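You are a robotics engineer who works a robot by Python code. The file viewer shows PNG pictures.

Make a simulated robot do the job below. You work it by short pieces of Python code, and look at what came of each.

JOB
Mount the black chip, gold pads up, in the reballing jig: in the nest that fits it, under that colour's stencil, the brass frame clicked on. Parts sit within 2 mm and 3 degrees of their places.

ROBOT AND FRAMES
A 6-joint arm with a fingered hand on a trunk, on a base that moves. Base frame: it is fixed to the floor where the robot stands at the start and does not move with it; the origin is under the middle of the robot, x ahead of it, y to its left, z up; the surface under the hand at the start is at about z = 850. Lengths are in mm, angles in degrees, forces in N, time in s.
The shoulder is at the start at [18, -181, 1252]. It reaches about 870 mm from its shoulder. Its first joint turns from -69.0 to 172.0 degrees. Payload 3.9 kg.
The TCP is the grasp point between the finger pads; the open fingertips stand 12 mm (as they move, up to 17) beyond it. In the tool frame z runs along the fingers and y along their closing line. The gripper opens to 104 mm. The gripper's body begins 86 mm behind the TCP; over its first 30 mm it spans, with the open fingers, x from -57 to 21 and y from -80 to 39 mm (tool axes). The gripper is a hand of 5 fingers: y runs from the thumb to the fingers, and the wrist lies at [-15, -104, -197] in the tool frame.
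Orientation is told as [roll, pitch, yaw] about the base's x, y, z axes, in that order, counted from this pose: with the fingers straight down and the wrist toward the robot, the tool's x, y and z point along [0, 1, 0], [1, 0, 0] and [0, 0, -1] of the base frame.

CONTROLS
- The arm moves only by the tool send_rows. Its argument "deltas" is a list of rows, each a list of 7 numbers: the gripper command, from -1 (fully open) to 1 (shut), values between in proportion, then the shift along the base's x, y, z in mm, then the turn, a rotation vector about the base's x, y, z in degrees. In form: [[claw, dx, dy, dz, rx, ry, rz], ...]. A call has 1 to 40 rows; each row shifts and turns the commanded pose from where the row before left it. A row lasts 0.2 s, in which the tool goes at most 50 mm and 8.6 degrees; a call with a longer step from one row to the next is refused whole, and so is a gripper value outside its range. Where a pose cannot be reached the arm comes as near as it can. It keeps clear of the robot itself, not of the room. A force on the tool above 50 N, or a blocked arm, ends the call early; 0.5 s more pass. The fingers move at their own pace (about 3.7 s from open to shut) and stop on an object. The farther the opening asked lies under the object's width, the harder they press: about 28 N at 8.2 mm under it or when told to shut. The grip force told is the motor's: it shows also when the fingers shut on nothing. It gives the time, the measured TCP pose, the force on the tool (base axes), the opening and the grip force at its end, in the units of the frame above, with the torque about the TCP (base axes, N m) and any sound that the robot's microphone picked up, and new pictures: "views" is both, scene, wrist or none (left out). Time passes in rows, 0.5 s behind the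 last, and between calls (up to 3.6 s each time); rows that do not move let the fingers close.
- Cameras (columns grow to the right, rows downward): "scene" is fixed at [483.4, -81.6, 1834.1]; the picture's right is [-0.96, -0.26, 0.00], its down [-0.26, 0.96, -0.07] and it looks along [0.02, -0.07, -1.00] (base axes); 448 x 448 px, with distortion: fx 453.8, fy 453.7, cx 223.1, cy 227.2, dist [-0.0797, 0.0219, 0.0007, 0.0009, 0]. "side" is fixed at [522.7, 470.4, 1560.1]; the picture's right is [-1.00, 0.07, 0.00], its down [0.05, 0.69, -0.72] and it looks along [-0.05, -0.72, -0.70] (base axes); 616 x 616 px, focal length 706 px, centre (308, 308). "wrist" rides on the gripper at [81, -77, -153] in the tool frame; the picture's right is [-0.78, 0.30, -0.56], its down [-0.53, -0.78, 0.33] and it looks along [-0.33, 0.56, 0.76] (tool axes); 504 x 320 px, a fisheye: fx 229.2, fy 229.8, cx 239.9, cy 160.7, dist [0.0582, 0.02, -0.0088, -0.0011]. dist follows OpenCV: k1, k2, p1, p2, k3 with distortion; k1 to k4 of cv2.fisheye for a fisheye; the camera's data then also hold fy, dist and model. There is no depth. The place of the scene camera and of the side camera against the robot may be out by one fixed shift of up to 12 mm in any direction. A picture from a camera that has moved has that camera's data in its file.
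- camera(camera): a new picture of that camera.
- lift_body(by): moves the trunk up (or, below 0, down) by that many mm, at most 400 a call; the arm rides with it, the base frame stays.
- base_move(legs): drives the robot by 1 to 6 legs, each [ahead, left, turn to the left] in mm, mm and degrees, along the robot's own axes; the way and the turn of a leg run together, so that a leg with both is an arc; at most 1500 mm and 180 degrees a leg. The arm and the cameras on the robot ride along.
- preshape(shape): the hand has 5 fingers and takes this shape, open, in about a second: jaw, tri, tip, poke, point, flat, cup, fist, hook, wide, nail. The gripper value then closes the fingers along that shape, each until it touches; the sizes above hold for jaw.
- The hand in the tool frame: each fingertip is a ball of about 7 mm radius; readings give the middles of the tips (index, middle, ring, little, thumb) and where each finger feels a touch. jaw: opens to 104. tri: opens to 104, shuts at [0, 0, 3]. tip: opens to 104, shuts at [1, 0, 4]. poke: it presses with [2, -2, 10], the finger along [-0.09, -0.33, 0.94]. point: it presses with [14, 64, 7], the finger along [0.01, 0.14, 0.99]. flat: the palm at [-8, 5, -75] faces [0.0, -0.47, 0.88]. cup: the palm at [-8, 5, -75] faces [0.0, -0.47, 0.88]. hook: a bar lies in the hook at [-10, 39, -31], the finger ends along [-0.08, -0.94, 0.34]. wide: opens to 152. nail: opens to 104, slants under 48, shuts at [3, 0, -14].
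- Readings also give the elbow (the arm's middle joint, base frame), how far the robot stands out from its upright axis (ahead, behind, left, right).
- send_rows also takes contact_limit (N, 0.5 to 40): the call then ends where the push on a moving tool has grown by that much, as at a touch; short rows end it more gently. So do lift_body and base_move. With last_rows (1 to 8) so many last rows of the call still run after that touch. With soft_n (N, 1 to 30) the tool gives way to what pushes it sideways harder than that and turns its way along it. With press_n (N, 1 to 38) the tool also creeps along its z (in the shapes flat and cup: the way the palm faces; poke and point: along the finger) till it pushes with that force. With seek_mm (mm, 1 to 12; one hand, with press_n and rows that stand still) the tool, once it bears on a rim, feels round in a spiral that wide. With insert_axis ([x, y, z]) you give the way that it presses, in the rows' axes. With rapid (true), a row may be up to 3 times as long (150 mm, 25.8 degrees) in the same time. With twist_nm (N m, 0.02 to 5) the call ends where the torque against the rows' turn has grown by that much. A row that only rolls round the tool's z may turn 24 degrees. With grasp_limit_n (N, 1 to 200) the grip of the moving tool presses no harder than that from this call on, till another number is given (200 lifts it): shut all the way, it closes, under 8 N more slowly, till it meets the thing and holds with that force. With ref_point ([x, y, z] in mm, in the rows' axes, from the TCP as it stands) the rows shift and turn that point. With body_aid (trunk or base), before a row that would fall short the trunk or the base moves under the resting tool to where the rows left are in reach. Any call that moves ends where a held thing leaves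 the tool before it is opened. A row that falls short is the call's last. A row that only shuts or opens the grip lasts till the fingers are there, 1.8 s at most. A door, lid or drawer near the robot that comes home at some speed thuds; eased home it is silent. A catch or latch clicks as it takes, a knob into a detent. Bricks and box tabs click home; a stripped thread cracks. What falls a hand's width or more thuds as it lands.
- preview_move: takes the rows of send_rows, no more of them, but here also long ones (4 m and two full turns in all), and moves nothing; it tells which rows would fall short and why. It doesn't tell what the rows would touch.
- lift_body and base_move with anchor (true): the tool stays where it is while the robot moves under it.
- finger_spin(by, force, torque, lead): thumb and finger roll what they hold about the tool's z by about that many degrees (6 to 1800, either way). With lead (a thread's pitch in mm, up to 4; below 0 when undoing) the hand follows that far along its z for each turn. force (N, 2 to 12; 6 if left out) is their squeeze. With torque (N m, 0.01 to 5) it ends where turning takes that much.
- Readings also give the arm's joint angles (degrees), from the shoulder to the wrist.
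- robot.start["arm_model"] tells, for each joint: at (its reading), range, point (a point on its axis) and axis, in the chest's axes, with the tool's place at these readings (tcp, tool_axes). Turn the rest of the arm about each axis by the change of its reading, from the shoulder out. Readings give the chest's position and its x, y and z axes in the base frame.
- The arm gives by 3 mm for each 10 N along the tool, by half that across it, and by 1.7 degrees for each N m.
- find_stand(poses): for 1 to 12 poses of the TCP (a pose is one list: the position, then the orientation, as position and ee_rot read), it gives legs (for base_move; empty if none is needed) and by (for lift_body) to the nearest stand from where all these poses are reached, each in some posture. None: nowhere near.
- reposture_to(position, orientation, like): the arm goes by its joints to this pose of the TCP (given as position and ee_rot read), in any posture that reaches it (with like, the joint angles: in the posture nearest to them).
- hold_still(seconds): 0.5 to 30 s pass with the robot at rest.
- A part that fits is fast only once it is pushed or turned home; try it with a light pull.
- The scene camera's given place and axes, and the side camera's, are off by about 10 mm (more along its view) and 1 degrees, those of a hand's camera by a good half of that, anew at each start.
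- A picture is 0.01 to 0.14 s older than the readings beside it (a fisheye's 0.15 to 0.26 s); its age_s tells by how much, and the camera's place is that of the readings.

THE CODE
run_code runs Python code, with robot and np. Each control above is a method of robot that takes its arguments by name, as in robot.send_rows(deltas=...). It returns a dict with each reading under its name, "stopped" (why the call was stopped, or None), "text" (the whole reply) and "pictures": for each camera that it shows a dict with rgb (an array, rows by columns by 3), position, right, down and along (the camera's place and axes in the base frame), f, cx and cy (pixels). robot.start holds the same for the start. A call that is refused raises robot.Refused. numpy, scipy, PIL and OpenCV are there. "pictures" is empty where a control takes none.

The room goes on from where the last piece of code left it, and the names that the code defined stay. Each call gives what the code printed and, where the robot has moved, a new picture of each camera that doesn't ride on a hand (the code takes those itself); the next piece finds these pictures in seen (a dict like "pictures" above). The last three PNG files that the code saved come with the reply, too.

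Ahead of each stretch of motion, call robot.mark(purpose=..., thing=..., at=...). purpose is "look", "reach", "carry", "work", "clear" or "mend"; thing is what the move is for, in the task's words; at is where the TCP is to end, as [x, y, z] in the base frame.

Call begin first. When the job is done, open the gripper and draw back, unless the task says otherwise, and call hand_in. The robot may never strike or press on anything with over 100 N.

Request:
begin()

```text
The code runs in /workdir/runs/start0.
time_s: 0.0
position: [482.9, -301.5, 1065.4]
ee_rot: [0.1, 0.2, 0.0]
wrist_force: [-0.3, 1.4, -0.3]
moment: [-0.01, -0.02, 0.01]
opening: 103.9
finger_force: 0.0
shape: jaw
fingertips: [[6.8, 57.9, 2.8], [-10.2, 59.2, 4.1], [-28.6, 59.6, -0.3], [-42.3, 57.3, -18.6], [0.0, -59.3, 2.1]]
joint angles: [32.9, 21.9, 0.0, 122.8, 24.0, -114.7, 12.8]
elbow: [200.8, -303.4, 1008.1]
trunk travel left (down, up): [-356.0, 101.0]
robot x, y, heading: [-1.2, 3.9, 0.1]
stands out: [560.0, 284.0, 284.0, 374.0]
chest position: [-21.8, -2.5, 1251.9]
chest axes: [[0.9996, 0.0001, -0.0295], [0.0, 1.0, 0.0028], [0.0295, -0.0028, 0.9996]]
at 0 s; pictures: scene, side
```

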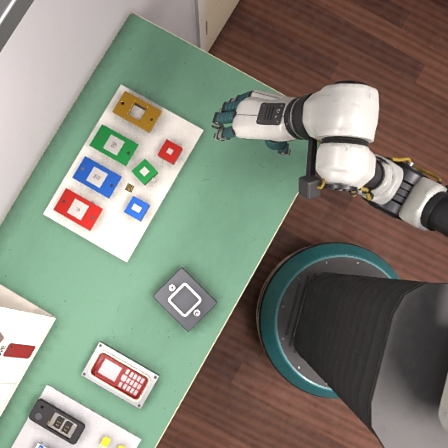

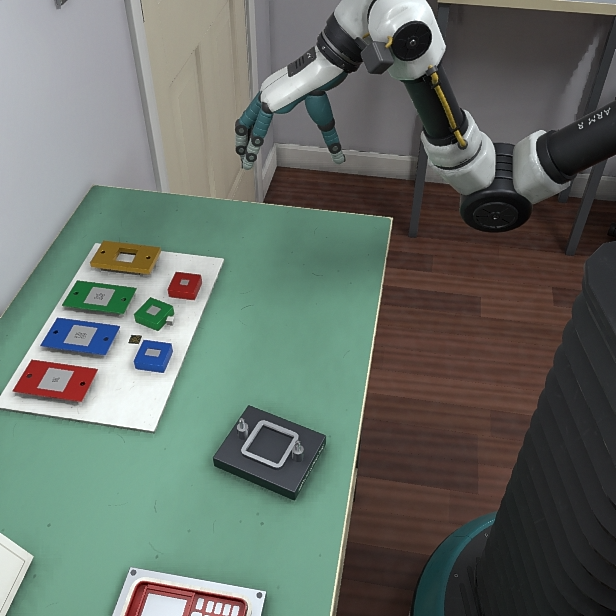

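```python
import numpy as np, cv2
from PIL import Image
print(robot.start.keys())
for k,v in robot.start.items():
    if k not in('pictures','text'): print(k,v)
P=robot.start['pictures']
for n,p in P.items():
    print(n,{k:v for k,v in p.items() if k!='rgb'})
def crop(p,box,s,name):
    im=Image.fromarray(p['rgb']).crop(box); im=im.resize((im.width*s,im.height*s),Image.BICUBIC); im.save(name)
crop(P['scene'],(35,75,225,345),5,'a.png')
crop(P['side'],(0,230,240,440),5,'b.png')
w=robot.camera(camera='wrist')
p=w['pictures']['wrist'];print({k:v for k,v in p.items() if k!='rgb'})
crop(p,(0,0,504,320),2,'c.png')
```

```text
dict_keys(['stopped', 'text', 'time_s', 'position', 'ee_rot', 'wrist_force', 'moment', 'opening', 'finger_force', 'shape', 'fingertips', 'joint angles', 'elbow', 'trunk travel left (down, up)', 'robot x, y, heading', 'stands out', 'chest position', 'chest axes', 'pictures', 'arm_model'])
stopped None
time_s 0.0
position [482.9, -301.5, 1065.4]
ee_rot [0.1, 0.2, 0.0]
wrist_force [-0.3, 1.4, -0.3]
moment [-0.01, -0.02, 0.01]
opening 103.9
finger_force 0.0
shape jaw
fingertips [[6.8, 57.9, 2.8], [-10.2, 59.2, 4.1], [-28.6, 59.6, -0.3], [-42.3, 57.3, -18.6], [0.0, -59.3, 2.1]]
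joint angles [32.9, 21.9, 0.0, 122.8, 24.0, -114.7, 12.8]
elbow [200.8, -303.4, 1008.1]
trunk travel left (down, up) [-356.0, 101.0]
robot x, y, heading [-1.2, 3.9, 0.1]
stands out [560.0, 284.0, 284.0, 374.0]
chest position [-21.8, -2.5, 1251.9]
chest axes [[0.9996, 0.0001, -0.0295], [0.0, 1.0, 0.0028], [0.0295, -0.0028, 0.9996]]
arm_model {'at': [32.93, 21.9, 0.0, 122.81, 24.02, -114.66, 12.76], 'range': [[-66.0, 170.0], [-23.0, 147.0], [0.0, 0.0], [2.0, 144.0], [-164.0, 164.0], [-115.0, 115.0], [-172.0, 172.0]], 'point': [[38.6, -108.1, 1.3], [38.6, -177.8, 1.5], [88.7, -215.1, -75.6], [230.8, -302.0, -239.4], [298.9, -291.5, -164.9], [398.4, -309.6, 25.0], [432.8, -309.8, -18.0]], 'axis': [[-0.0001, -1.0, 0.0028], [-0.8388, -0.0014, -0.5445], [0.0, 0.0, 0.0], [-0.2032, -0.9269, 0.3155], [0.4313, 0.2045, 0.8787], [0.1722, -0.9747, 0.1423], [0.6249, -0.0036, -0.7807]], 'slides': [False, False, False, False, False, False, False], 'tcp': [508.6, -295.5, -169.2], 'tool_axes': [[0.0002, 1.0, -0.0044], [0.9996, -0.0001, 0.0293], [0.0293, -0.0044, -0.9996]]}
scene {'position': array([ 483.4,  -81.6, 1834.1]), 'right': array([-0.9647, -0.2632,  0.    ]), 'down': array([-0.2626,  0.9625, -0.0686]), 'along': array([ 0.018 , -0.0661, -0.9976]), 'f': 453.8, 'cx': 223.1, 'cy': 227.2, 'fy': 453.7, 'dist': array([-0.0797,  0.0219,  0.0007,  0.0009,  0.    ]), 'model': 'radial', 'age_s': 0.072}
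wrist {'position': array([ 407.5, -220.8, 1218.2]), 'right': array([ 0.2966, -0.7768,  0.5554]), 'down': array([-0.778 , -0.5339, -0.3312]), 'along': array([ 0.5539, -0.3339, -0.7627]), 'f': 229.2, 'cx': 239.9, 'cy': 160.7, 'fy': 229.8, 'dist': array([ 0.0582,  0.02  , -0.0088, -0.0011]), 'model': 'fisheye', 'age_s': 0.189}
side {'position': array([ 522.7,  470.4, 1560.1]), 'right': array([-0.9977,  0.0673,  0.    ]), 'down': array([ 0.0468,  0.6944, -0.7181]), 'along': array([-0.0483, -0.7165, -0.696 ]), 'f': 706.3, 'cx': 308.0, 'cy': 308.0, 'age_s': 0.072}
{'position': array([ 407.5, -220.8, 1218.2]), 'right': array([ 0.2966, -0.7768,  0.5554]), 'down': array([-0.778 , -0.5339, -0.3312]), 'along': array([ 0.5539, -0.3339, -0.7627]), 'f': 229.2, 'cx': 239.9, 'cy': 160.7, 'fy': 229.8, 'dist': array([ 0.0582,  0.02  , -0.0088, -0.0011]), 'model': 'fisheye', 'age_s': 0.189}
at 0 s; pictures: a.png, b.png, c.png
```

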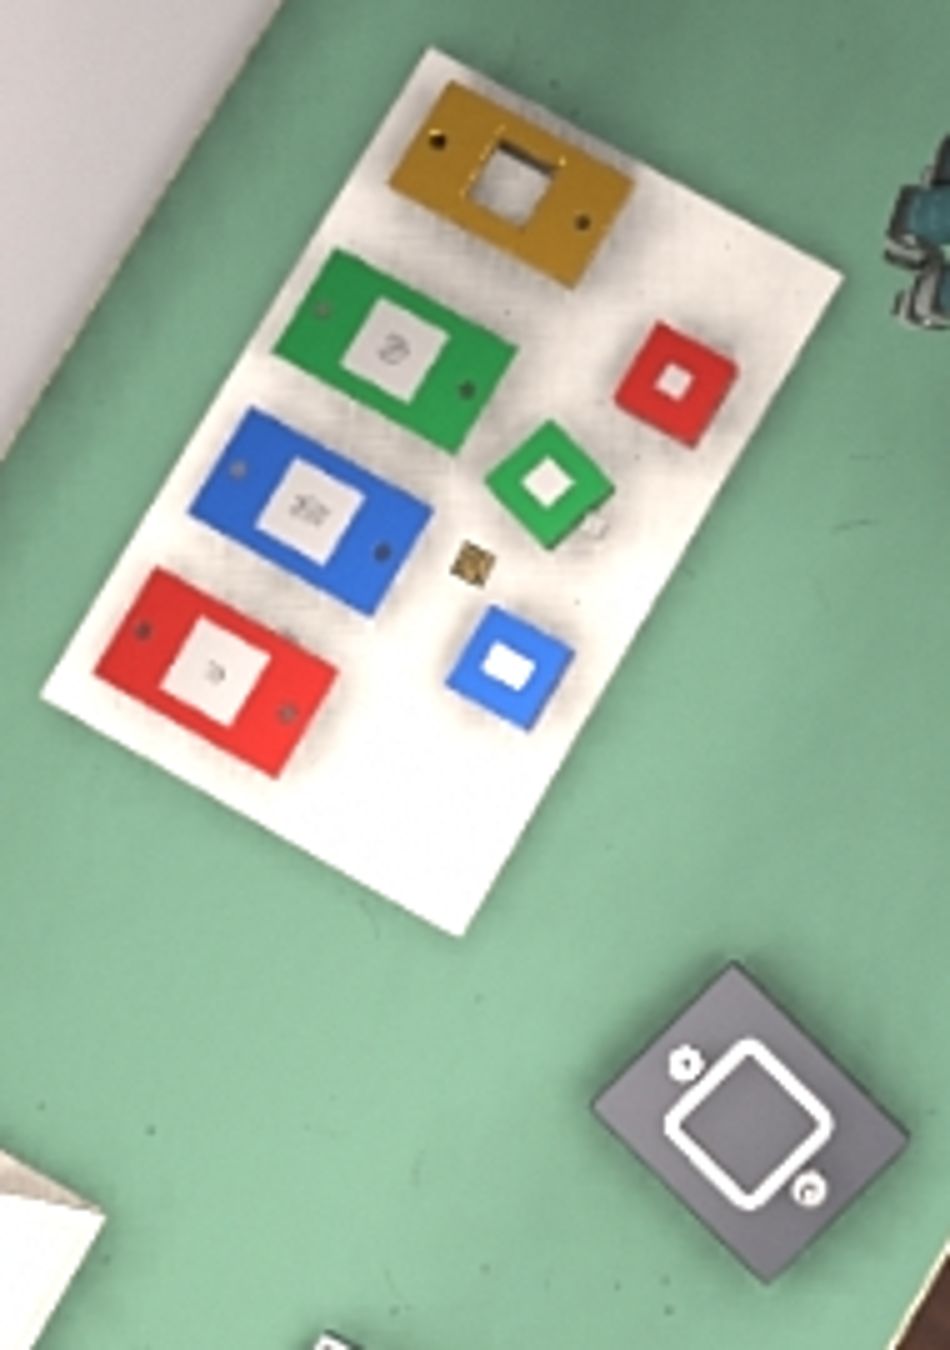

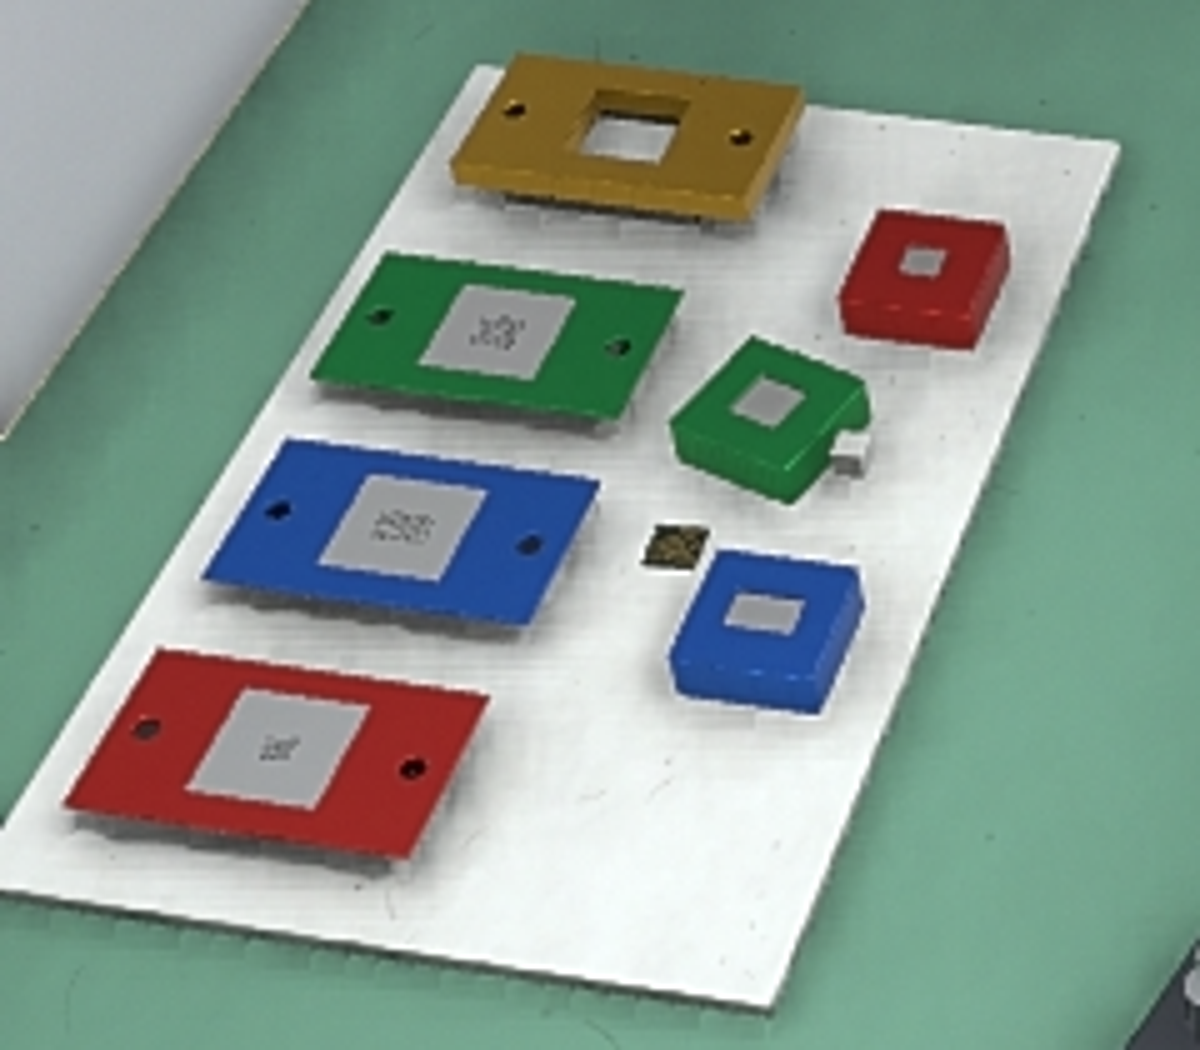

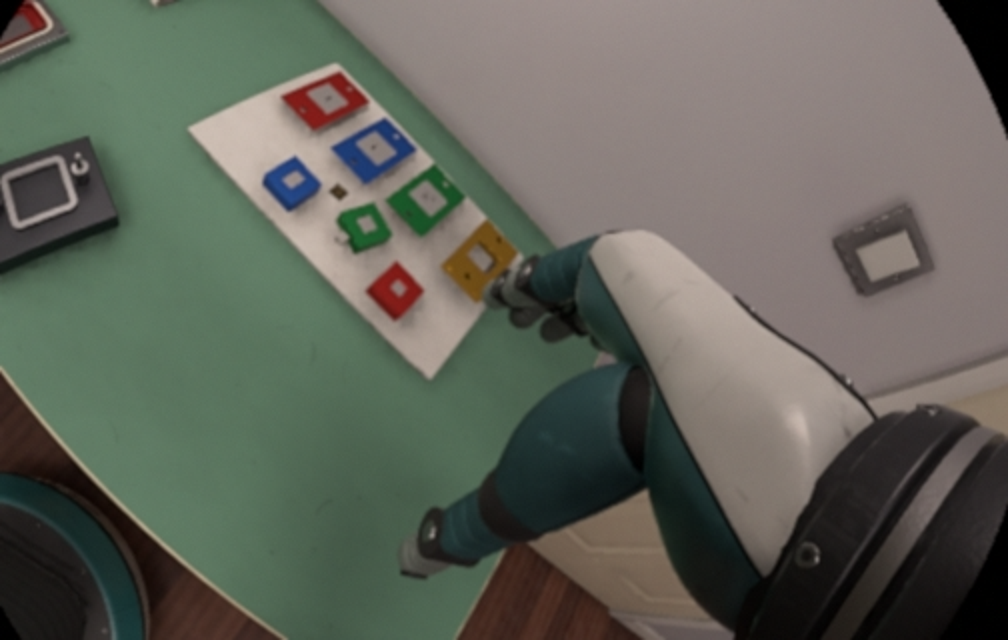

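```python
def crop(p,box,s,name=None,grid=0,gam=1.0):
    rgb=p['rgb']
    if gam!=1.0: rgb=(255*(rgb/255.)**gam).astype(np.uint8)
    im=Image.fromarray(rgb).crop(box); im=im.resize((im.width*s,im.height*s),Image.LANCZOS)
    a=np.array(im)
    if grid:
        for u in range((box[0]//grid+1)*grid,box[2],grid):
            x=int((u-box[0]+.5)*s); cv2.line(a,(x,0),(x,8),(255,0,255),1); cv2.putText(a,str(u),(x-12,20),0,.4,(255,0,255),1)
        for v in range((box[1]//grid+1)*grid,box[3],grid):
            y=int((v-box[1]+.5)*s); cv2.line(a,(0,y),(8,y),(255,0,255),1); cv2.putText(a,str(v),(10,y+4),0,.4,(255,0,255),1)
    if name: Image.fromarray(a).save(name)
    return a
crop(P['side'],(120,265,210,380),10,'a.png')
crop(P['scene'],(115,130,195,230),10,'b.png')
crop(P['side'],(205,395,335,505),8,'c.png',gam=.7)
```

```text
at 0 s; pictures: a.png, b.png, c.png
```

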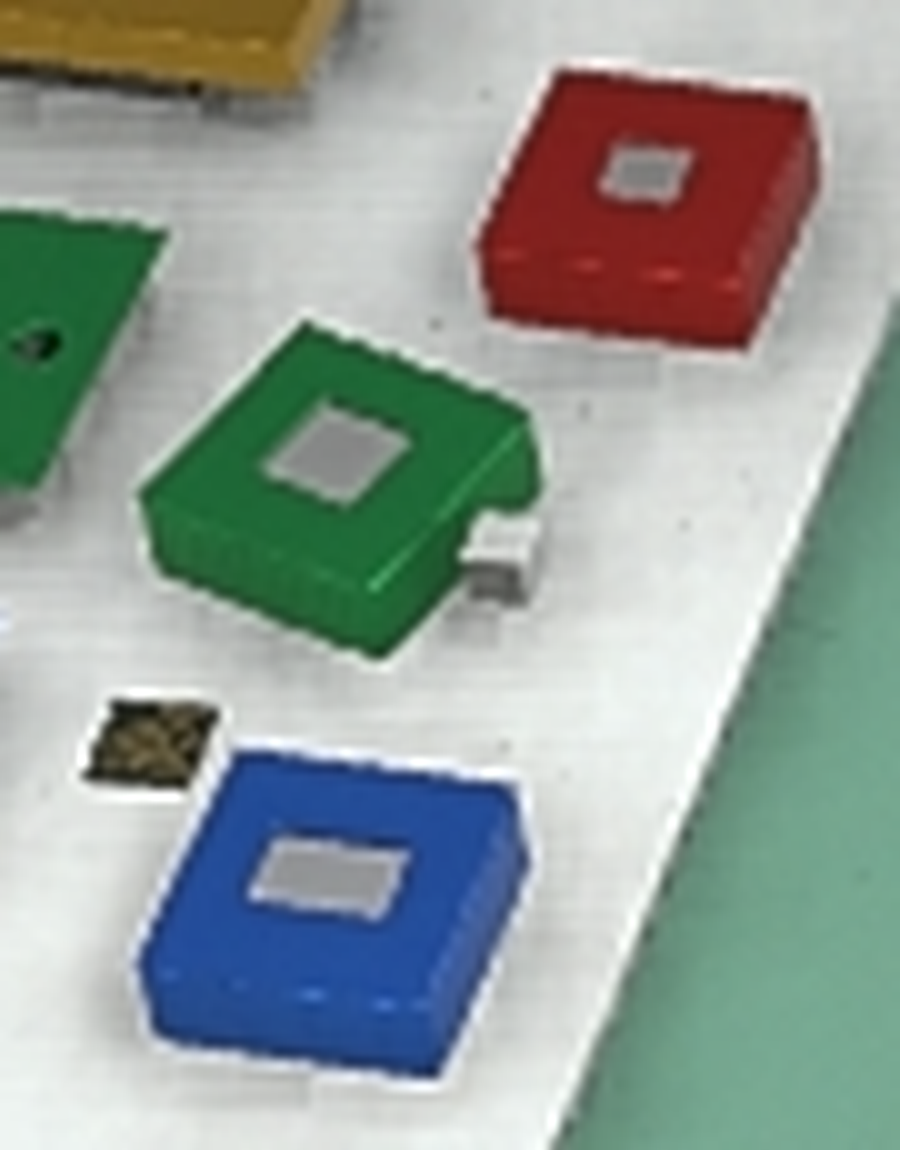

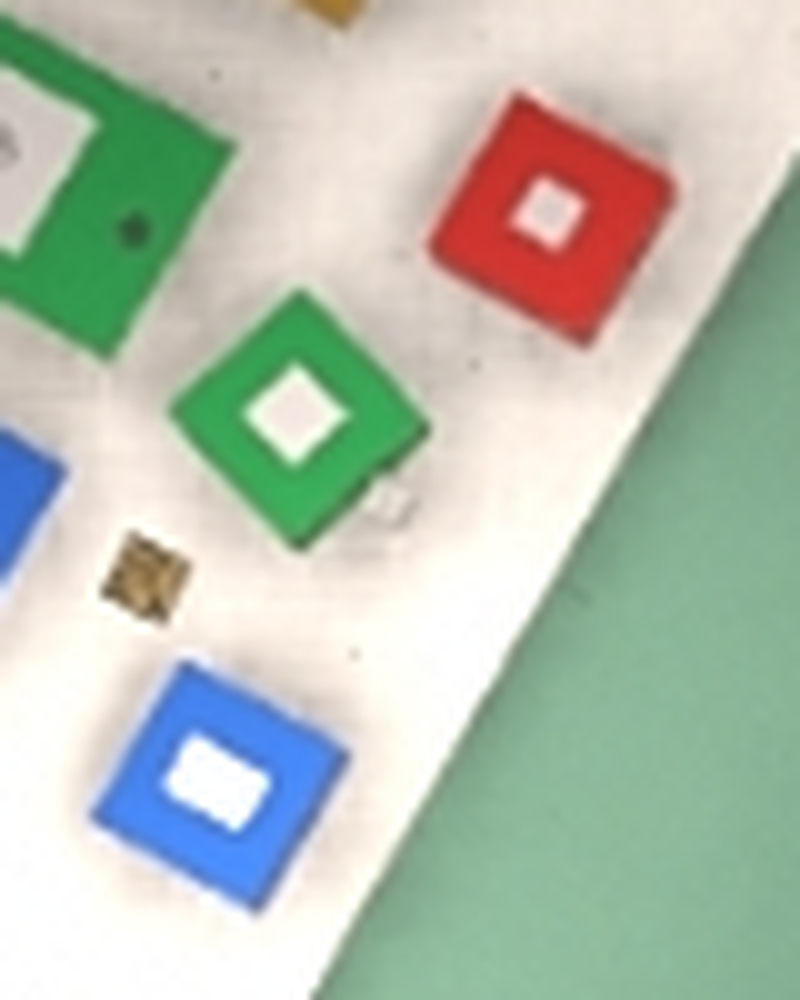

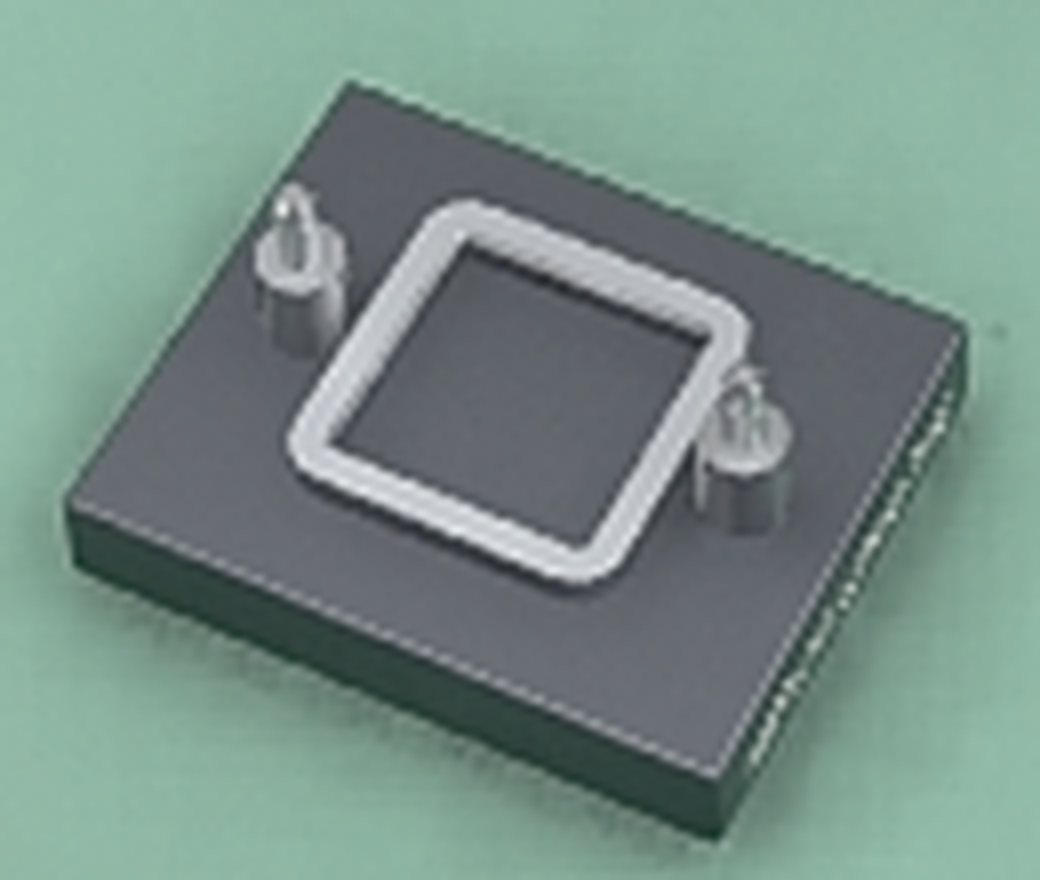

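```python
from scipy.spatial.transform import Rotation as Rot
from scipy.optimize import least_squares
np.set_printoptions(precision=2,suppress=True,linewidth=160)
def camR(p):
    R=np.array([p['right'],p['down'],p['along']],float)
    u,s,vt=np.linalg.svd(R); return u@vt
def proj(p,X):
    X=np.atleast_2d(np.array(X,float)); c=(X-p['position'])@camR(p).T
    m=p.get('model'); fy=p.get('fy',p['f'])
    if m=='fisheye':
        r=np.hypot(c[:,0],c[:,1]); th=np.arctan2(r,c[:,2]); k=p['dist']
        td=th*(1+k[0]*th**2+k[1]*th**4+k[2]*th**6+k[3]*th**8)
        x=c[:,0]/np.maximum(r,1e-9)*td; y=c[:,1]/np.maximum(r,1e-9)*td
    else:
        x=c[:,0]/c[:,2]; y=c[:,1]/c[:,2]
        if m=='radial':
            k1,k2,p1,p2,k3=p['dist']; r2=x*x+y*y; g=1+k1*r2+k2*r2**2+k3*r2**3
            x,y=x*g+2*p1*x*y+p2*(r2+2*x*x), y*g+p1*(r2+2*y*y)+2*p2*x*y
    return np.c_[p['f']*x+p['cx'],fy*y+p['cy']]
def ray(p,uv):
    uv=np.atleast_2d(np.array(uv,float)); K=np.array([[p['f'],0,p['cx']],[0,p.get('fy',p['f']),p['cy']],[0,0,1.]])
    m=p.get('model')
    if m=='fisheye': n=cv2.fisheye.undistortPoints(uv[:,None,:],K,np.array(p['dist'],float))[:,0]
    elif m=='radial': n=cv2.undistortPoints(uv[:,None,:],K,np.array(p['dist'],float))[:,0]
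    else: n=(uv-K[:2,2])/[K[0,0],K[1,1]]
    d=np.c_[n,np.ones(len(n))]@camR(p); return d/np.linalg.norm(d,axis=1)[:,None]
def onz(p,uv,z):
    d=ray(p,uv); o=p['position']; return o+d*((z-o[2])/d[:,2])[:,None]
def tri(obs):
    A=np.zeros((3,3));b=np.zeros(3)
    for p,uv in obs:
        d=ray(p,uv)[0]; M=np.eye(3)-np.outer(d,d); A+=M; b+=M@p['position']
    X=np.linalg.solve(A,b); return X,[ (proj(p,X)[0]-uv).round(1) for p,uv in obs]
def px(x,y,box,s): return np.array([box[0]+x/s-.5,box[1]+y/s-.5])
sc,sd,wr0=P['scene'],P['side'],P['wrist']
A=lambda x,y:px(x,y,(120,265),10); B=lambda x,y:px(x,y,(115,130),10); C=lambda x,y:px(x,y,(205,395),8)
A5=lambda x,y:px(x,y,(0,230),5); B5=lambda x,y:px(x,y,(35,75),5); W2=lambda x,y:px(x,y,(0,0),2)
pts={'redP':(B(548,213),A(647,174),W2(399,288)),'grnP':(B(296,415),A(337,452),W2(366,223)),'bluP':(B(217,782),A(329,877),W2(293,180)),'chip':(B(146,578),A(152,743),W2(338.5,191)),
'g1':(B(300,285),A(305,320),None),'g2':(B(167,410),A(138,497),None),'g3':(B(296,548),A(372,590),None),'g4':(B(428,420),A(530,412),None),
'cube':(B(391,498),A(503,538),None),
'tray1':(B5(845,275),A5(1122,143),W2(430,379)),'tray2':(B5(462,938),A5(773,1008),W2(188,129)),'tray3':(B5(430,45),A5(476,65),None),
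'jigA':(B5(735,960),C(350,78),W2(118,221)),'jigB':(B5(592,1105),C(65,497),W2(88,138)),'jigC':(B5(768,1283),C(718,778),None),'jigD':(B5(910,1137),C(968,322),None),
'pin1':(B5(685,1063),C(300,258),None),'pin2':(B5(810,1189),C(745,438),None),
'fh1':(B5(437,141),A5(514,109),W2(499,240)),'fh2':(B5(583,222),A5(741,137),W2(467,276)),
'gh1':(B5(323,309),A5(380,317),None),'gh2':(B5(467,389),A5(619,347),None),'gsc':(B5(395,349),A5(497,332),W2(427,198)),
'bsc':(B5(310,510),A5(403,527),W2(375,149)),'rsc':(B5(215,671),A5(279,748),W2(327,98))}
for k,(a,b,c) in pts.items():
    print(k,*tri([(sc,a),(sd,b)]), '' if c is None else tri([(sc,a),(sd,b),(wr0,c)]))
```

```text
redP [ 647.6  -267.59  905.28] [array([1.3, 0.4]), array([-2. , -0.2])] (array([ 646.19, -280.62,  882.05]), [array([ 4.8, -2.7]), array([1.6, 5.8]), array([ 2.4, -6.4])])
grnP [ 685.53 -212.6   907.54] [array([1.6, 0.4]), array([-2.5, -0.2])] (array([ 685.54, -224.52,  882.64]), [array([ 5.1, -2.7]), array([1.1, 6.8]), array([ 2.9, -6.1])])
bluP [ 679.59 -134.73  908.92] [array([1.7, 0.4]), array([-2.9, -0.2])] (array([ 679.79, -146.05,  881.63]), [array([ 5.5, -3.3]), array([1.1, 7.6]), array([ 2.8, -6.8])])
chip [ 708.44 -172.95  895.05] [array([1.9, 0.5]), array([-3.2, -0.3])] (array([ 709.45, -184.51,  868.67]), [array([ 5.4, -2.9]), array([0.4, 7.1]), array([ 2.7, -5.9])])
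g1 [ 692.36 -239.2   907.09] [array([1.6, 0.4]), array([-2.6, -0.2])] 
g2 [ 711.59 -206.77  906.72] [array([1.8, 0.5]), array([-2.9, -0.3])] 
g3 [ 678.13 -185.78  908.03] [array([1.4, 0.4]), array([-2.2, -0.2])] 
g4 [ 659.71 -218.77  907.14] [array([1.1, 0.3]), array([-1.8, -0.1])] 
cube [ 663.44 -201.9   900.51] [array([1.3, 0.4]), array([-2.2, -0.2])] 
tray1 [ 594.09 -334.3   889.08] [array([0.7, 0.2]), array([-1. , -0.1])] (array([ 590.61, -345.91,  870.58]), [array([ 4., -2.]), array([2.5, 4.3]), array([ 2.2, -6.2])])
tray2 [669.27 -21.78 898.34] [array([1.7, 0.4]), array([-3.2, -0.2])] (array([670.24, -31.92, 867.11]), [array([ 5.6, -4.4]), array([0.8, 8.6]), array([ 2., -7.])])
tray3 [ 792.72 -386.71  887.8 ] [array([1.9, 0.5]), array([-2.8, -0.4])] 
jigA [559.   -43.36 910.39] [array([0.7, 0.2]), array([-1.3, -0. ])] (array([554.95, -54.91, 880.4 ]), [array([ 5.3, -4.8]), array([3.5, 7.7]), array([ 2.1, -9.5])])
jigB [598.3   28.1  913.81] [array([1. , 0.3]), array([-2. , -0.1])] (array([596.43,  18.9 , 882.1 ]), [array([ 5.4, -5. ]), array([2.7, 9.1]), array([ 2.2, -8.4])])
jigC [511.65  77.76 914.92] [array([0.5, 0.2]), array([-1.1, -0. ])] 
jigD [472.54   6.61 911.98] [array([0.3, 0.1]), array([-0.6, -0. ])] 
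pin1 [565.51   0.63 927.25] [array([0.9, 0.3]), array([-1.7, -0. ])] 
pin2 [505.29  35.25 928.76] [array([0.4, 0.1]), array([-0.8, -0. ])] 
fh1 [ 771.18 -340.89  907.07] [array([2. , 0.6]), array([-3. , -0.4])] (array([ 774.1 , -355.5 ,  881.65]), [array([ 5.1, -2.1]), array([-0.1,  6.6]), array([ 2.8, -4.6])])
fh2 [ 702.79 -322.86  907.36] [array([1.3, 0.4]), array([-2. , -0.2])] (array([ 703.16, -336.68,  883.34]), [array([ 4.7, -2.3]), array([1.2, 6.3]), array([ 2.8, -5.4])])
gh1 [ 798.17 -260.18  901.38] [array([2.3, 0.6]), array([-3.8, -0.5])] 
gh2 [ 730.11 -242.76  901.83] [array([1.9, 0.5]), array([-3. , -0.3])] 
gsc [ 764.34 -251.44  901.55] [array([2. , 0.5]), array([-3.2, -0.4])] (array([ 766.92, -263.94,  875.18]), [array([ 5.3, -2.2]), array([0.2, 7.4]), array([ 3.2, -5.1])])
bsc [ 777.81 -176.25  904.1 ] [array([2.4, 0.6]), array([-4.1, -0.5])] (array([ 781.33, -188.02,  875.39]), [array([ 6. , -2.7]), array([-0.3,  8.3]), array([ 3.3, -5.6])])
rsc [ 795.42 -101.16  906.73] [array([2.8, 0.6]), array([-5. , -0.5])] (array([ 800.12, -111.39,  877.23]), [array([ 6.4, -3.1]), array([-1.3,  8.8]), array([ 3. , -5.5])])
at 0 s; pictures: none, as the robot has not moved
```

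```python
a=crop(P['side'],(225,80,355,180),8,gam=.8)
b=crop(P['scene'],(200,80,304,165),10,gam=.8)
Image.fromarray(np.vstack([a,b])).save('a.png')
crop(wr0,(130,25,270,200),7,'b.png',gam=.8)
crop(P['side'],(0,235,170,410),7,'c.png',gam=.7)
```

```text
at 0 s; pictures: a.png, b.png, c.png
```

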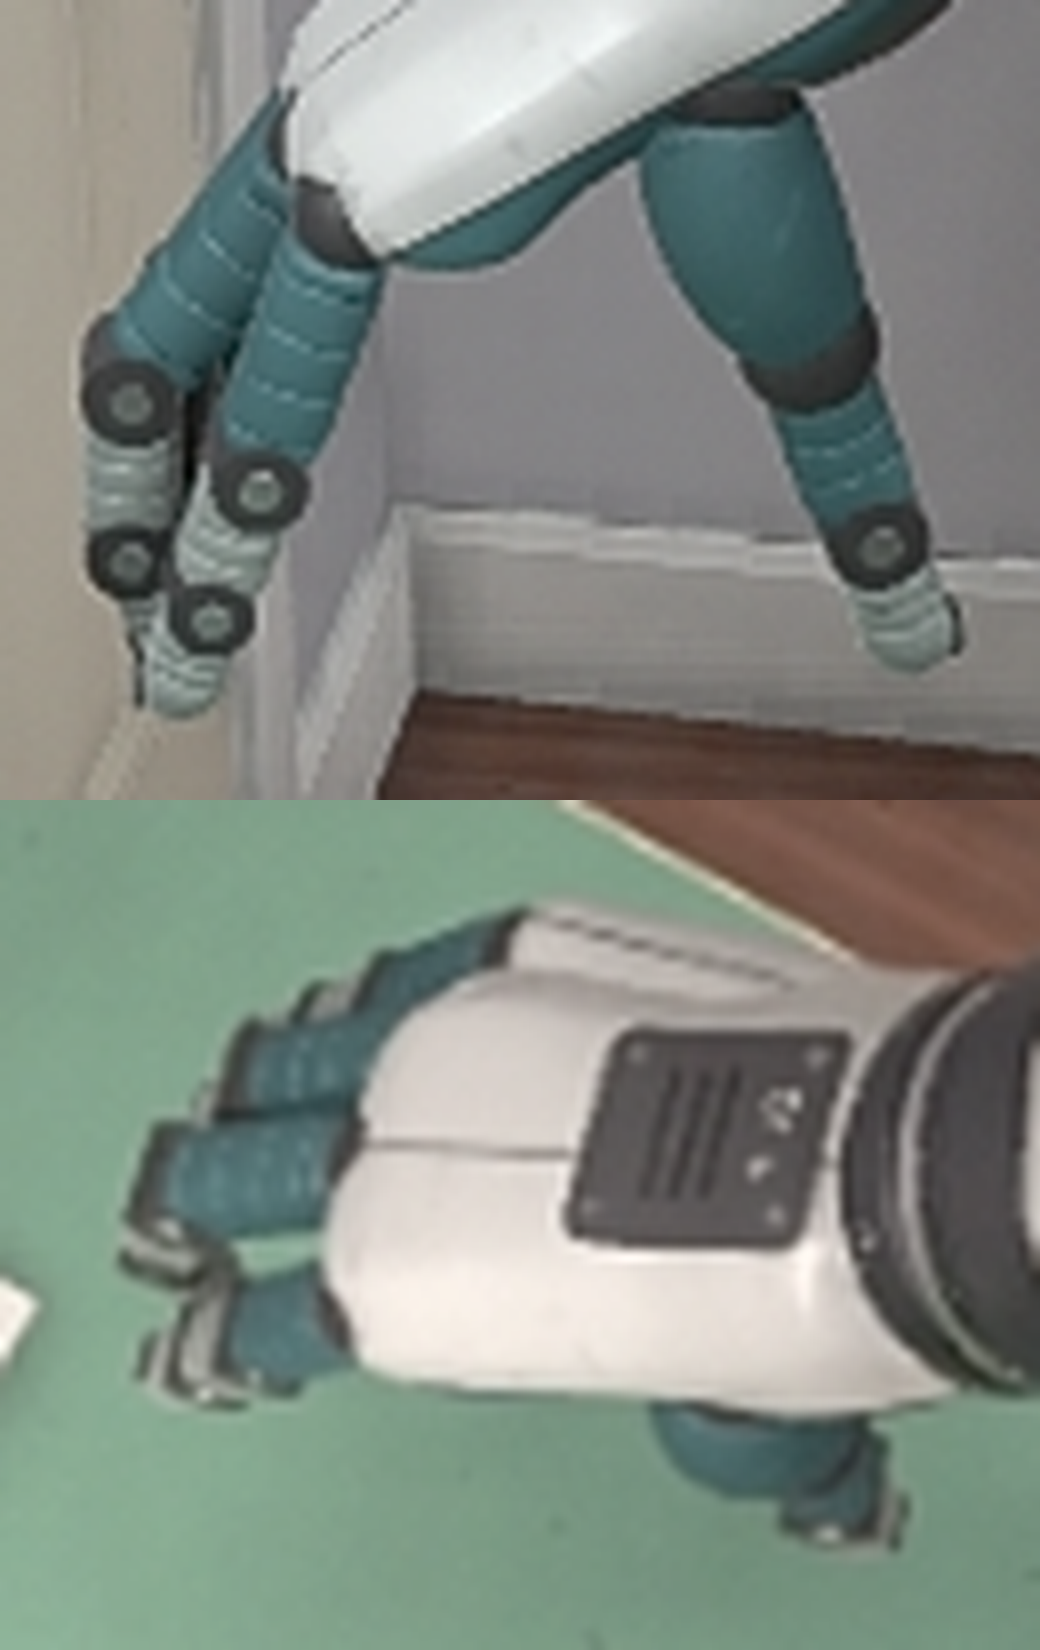

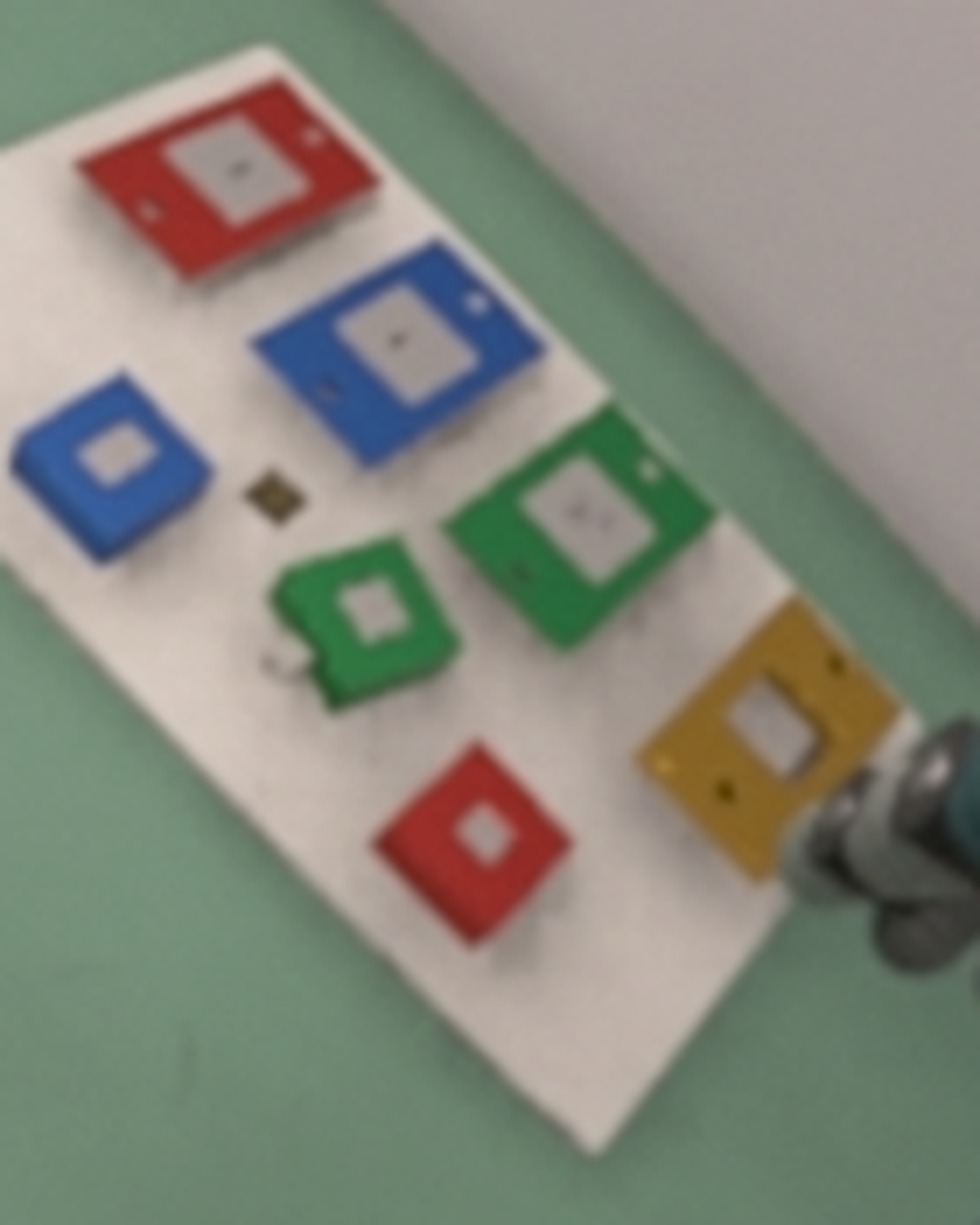

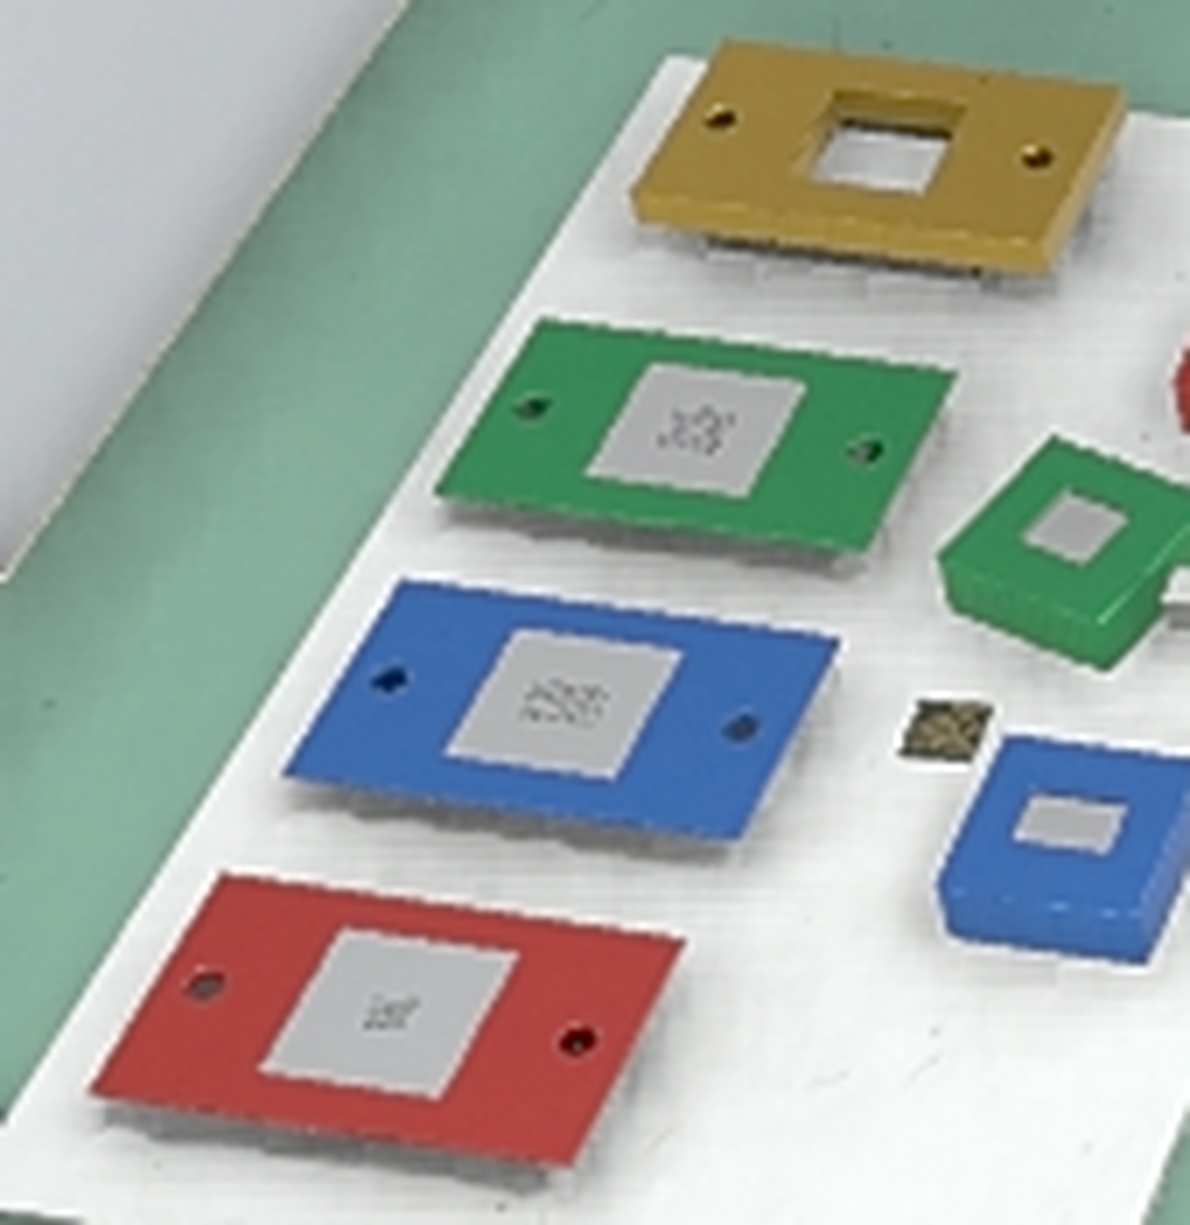

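```python
R0=np.array([[0,1,0],[1,0,0],[0,0,-1.]]).T
def Rtool(e): return Rot.from_euler('xyz',e,degrees=True).as_matrix()@R0
def eul(R): return Rot.from_matrix(R@R0.T).as_euler('xyz',degrees=True)
st=robot.start
wr0['Rt']=Rtool(st['ee_rot']); wr0['tcp']=np.array(st['position']); wr0['kind']='wrist'; sc['kind']='scene'; sd['kind']='side'
def corr(p,cal):
    i={'scene':0,'side':6,'wrist':12}[p['kind']]; dt=cal[i:i+3]; dr=np.radians(cal[i+3:i+6])
    if p['kind']=='wrist': dt=p['Rt']@dt; dr=p['Rt']@dr
    R=Rot.from_rotvec(dr).as_matrix(); q=dict(p)
    q['position']=p['position']+dt
    for k in('right','down','along'): q[k]=R@p[k]
    return q
W7=lambda x,y:px(x,y,(130,25),7); S7=lambda x,y:px(x,y,(0,235),7)
pts.update({'redP':(B(548,213),A(647,174),W7(485,833)),'grnP':(B(296,415),A(337,452),W7(373,608)),'bluP':(B(217,782),A(329,877),W7(118,455)),'chip':(B(146,578),A(152,743),W7(276,496)),
'gsc':(B5(395,349),S7(697,429),W7(588,518)),'bsc':(B5(310,510),S7(565,703),W7(407,345)),'rsc':(B5(215,671),S7(390,1012),W7(238,169)),
'tray1':(B5(845,275),A5(1122,143),W7(594,1160)),
'fh1':(B5(437,141),S7(720,118),W7(836,663)),'fh2':(B5(583,222),S7(1038,157),W7(726,791)),
'gs1':(B5(336,246),S7(541,316),W7(718,515)),'gs2':(B5(272,352),S7(433,493),W7(612,400)),'gs3':(B5(456,457),S7(864,552),W7(441,524)),'gs4':(B5(519,348),S7(960,370),W7(563,655)),
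'rs1':(B5(157,565),S7(222,873),W7(383,181)),'rs2':(B5(93,673),S7(89,1093),W7(280,76)),'rs3':(B5(276,780),S7(571,1166),W7(74,163)),'rs4':(B5(339,668),S7(688,939),W7(187,282)),
'tab1':(np.array([133,12.5]),np.array([93,185.]),None)})
tips=np.array(st['position'])+np.array(st['fingertips'])@wr0['Rt'].T
known=[(sd,tips[0],px(181,677,(225,80),8),.7),(sd,tips[4],px(903,627,(225,80),8),.7),(sc,tips[0],px(180,562,(200,80),10),1.2),(sc,tips[4],px(860,715,(200,80),10),1.2),(wr0,tips[0],W2(502,293),1.5),(wr0,tips[4],W2(420,557),1.5)]
names=list(pts); X0=np.array([tri([(sc,pts[k][0]),(sd,pts[k][1])])[0] for k in names])
groups=[['tray1','tray2','tray3'],['redP','grnP','bluP'],['g1','g2','g3','g4'],['jigA','jigB','jigC','jigD'],['pin1','pin2'],['fh1','fh2'],['gsc','bsc','rsc','gh1','gh2','gs1','gs2','gs3','gs4','rs1','rs2','rs3','rs4']]
prior=np.array([10,10,14,.8,.8,.8,10,12,12,.8,.8,.8,4,4,4,.5,.5,.5])
def res(v):
    cal=v[:18]; X=v[18:].reshape(-1,3); cams=[corr(c,cal) for c in(sc,sd,wr0)]; r=[cal/prior]
    for j in range(3):
        idx=[i for i,k in enumerate(names) if pts[k][j] is not None]
        r.append(((proj(cams[j],X[idx])-np.array([pts[names[i]][j] for i in idx]))/.4).ravel())
    for p,Xk,uv,s in known: r.append((proj(corr(p,cal),Xk)[0]-uv)/s)
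    for g in groups:
        z=np.array([X[names.index(k),2] for k in g]); r.append((z-z.mean())/.1)
    return np.concatenate(r)
s=least_squares(res,np.r_[np.zeros(18),X0.ravel()],loss='soft_l1')
cal=s.x[:18]; print(cal.reshape(3,6),s.cost)
XP=dict(zip(names,s.x[18:].reshape(-1,3)))
cov=np.linalg.inv(s.jac.T@s.jac); sg=np.sqrt(np.diag(cov))[18:].reshape(-1,3)
for i,k in enumerate(names): print(k,XP[k],sg[i])
for p,Xk,uv,_ in known: print(p['kind'],proj(corr(p,cal),Xk)[0]-uv,proj(p,Xk)[0]-uv)
```

```text
[[  3.62 -12.42 -18.12  -0.32   0.91   0.4 ]
 [ -4.58  10.51   4.75   0.45   0.35   0.01]
 [ -2.38   2.33   1.1   -0.25  -0.08   0.05]] 24.322847174442003
redP [ 642.35 -286.98  871.55] [1.8  2.15 2.65]
grnP [ 681.86 -231.13  871.56] [2.11 2.2  2.65]
bluP [ 675.79 -151.91  871.55] [2.18 2.27 2.65]
chip [ 705.42 -190.53  857.87] [2.37 2.35 2.91]
g1 [ 688.74 -258.3   871.78] [2.15 2.32 2.71]
g2 [ 708.45 -224.44  871.77] [2.33 2.36 2.71]
g3 [ 674.4  -203.99  871.78] [2.1  2.24 2.71]
g4 [ 655.3  -237.67  871.78] [1.92 2.19 2.71]
cube [ 658.99 -220.56  864.25] [1.98 2.32 2.98]
tray1 [ 587.16 -355.84  855.12] [1.52 2.44 2.88]
tray2 [666.1  -37.13 855.12] [2.48 2.81 2.88]
tray3 [ 791.11 -406.08  855.12] [3.17 3.45 2.88]
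jigA [550.62 -60.11 869.03] [1.85 2.44 2.76]
jigB [592.23  13.7  869.05] [2.32 2.95 2.76]
jigC [500.92  64.89 869.04] [2.33 3.23 2.76]
jigD [459.97  -8.98 869.04] [2.   2.75 2.76]
pin1 [557.72 -14.57 885.74] [2.02 2.73 2.72]
pin2 [494.59  20.69 885.74] [2.08 2.93 2.72]
fh1 [ 769.15 -359.64  874.57] [2.87 2.91 2.81]
fh2 [ 699.17 -342.5   874.56] [2.24 2.56 2.81]
gh1 [ 797.3  -278.02  866.7 ] [3.04 2.77 2.83]
gh2 [ 727.47 -261.25  866.7 ] [2.45 2.46 2.83]
gsc [ 762.55 -269.5   866.7 ] [2.73 2.58 2.83]
bsc [ 777.01 -193.47  866.7 ] [2.9  2.59 2.83]
rsc [ 796.24 -117.14  866.71] [3.17 2.82 2.83]
gs1 [ 800.02 -305.89  866.7 ] [3.07 2.85 2.83]
gs2 [ 813.04 -254.57  866.69] [3.18 2.78 2.83]
gs3 [ 724.35 -232.19  866.7 ] [2.43 2.41 2.83]
gs4 [ 711.16 -283.98  866.71] [2.31 2.43 2.83]
rs1 [ 833.56 -153.15  866.7 ] [3.44 2.89 2.83]
rs2 [ 846.42 -101.89  866.69] [3.62 3.06 2.83]
rs3 [757.84 -79.96 866.69] [2.94 2.82 2.83]
rs4 [ 744.96 -131.81  866.7 ] [2.73 2.58 2.83]
tab1 [ 819.31 -575.41  847.79] [4.04 5.68 4.25]
side [-0.13  0.03] [5.93 7.11]
side [ 0.43 -0.24] [7.33 6.25]
scene [-0.47  0.25] [ 6.03 -4.78]
scene [-0.71 -0.33] [ 4.37 -6.43]
wrist [-2.43  1.91] [0.36 1.35]
wrist [ 1.04 -0.99] [ 4.82 -3.68]
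at 0 s; pictures: none, as the robot has not moved
```

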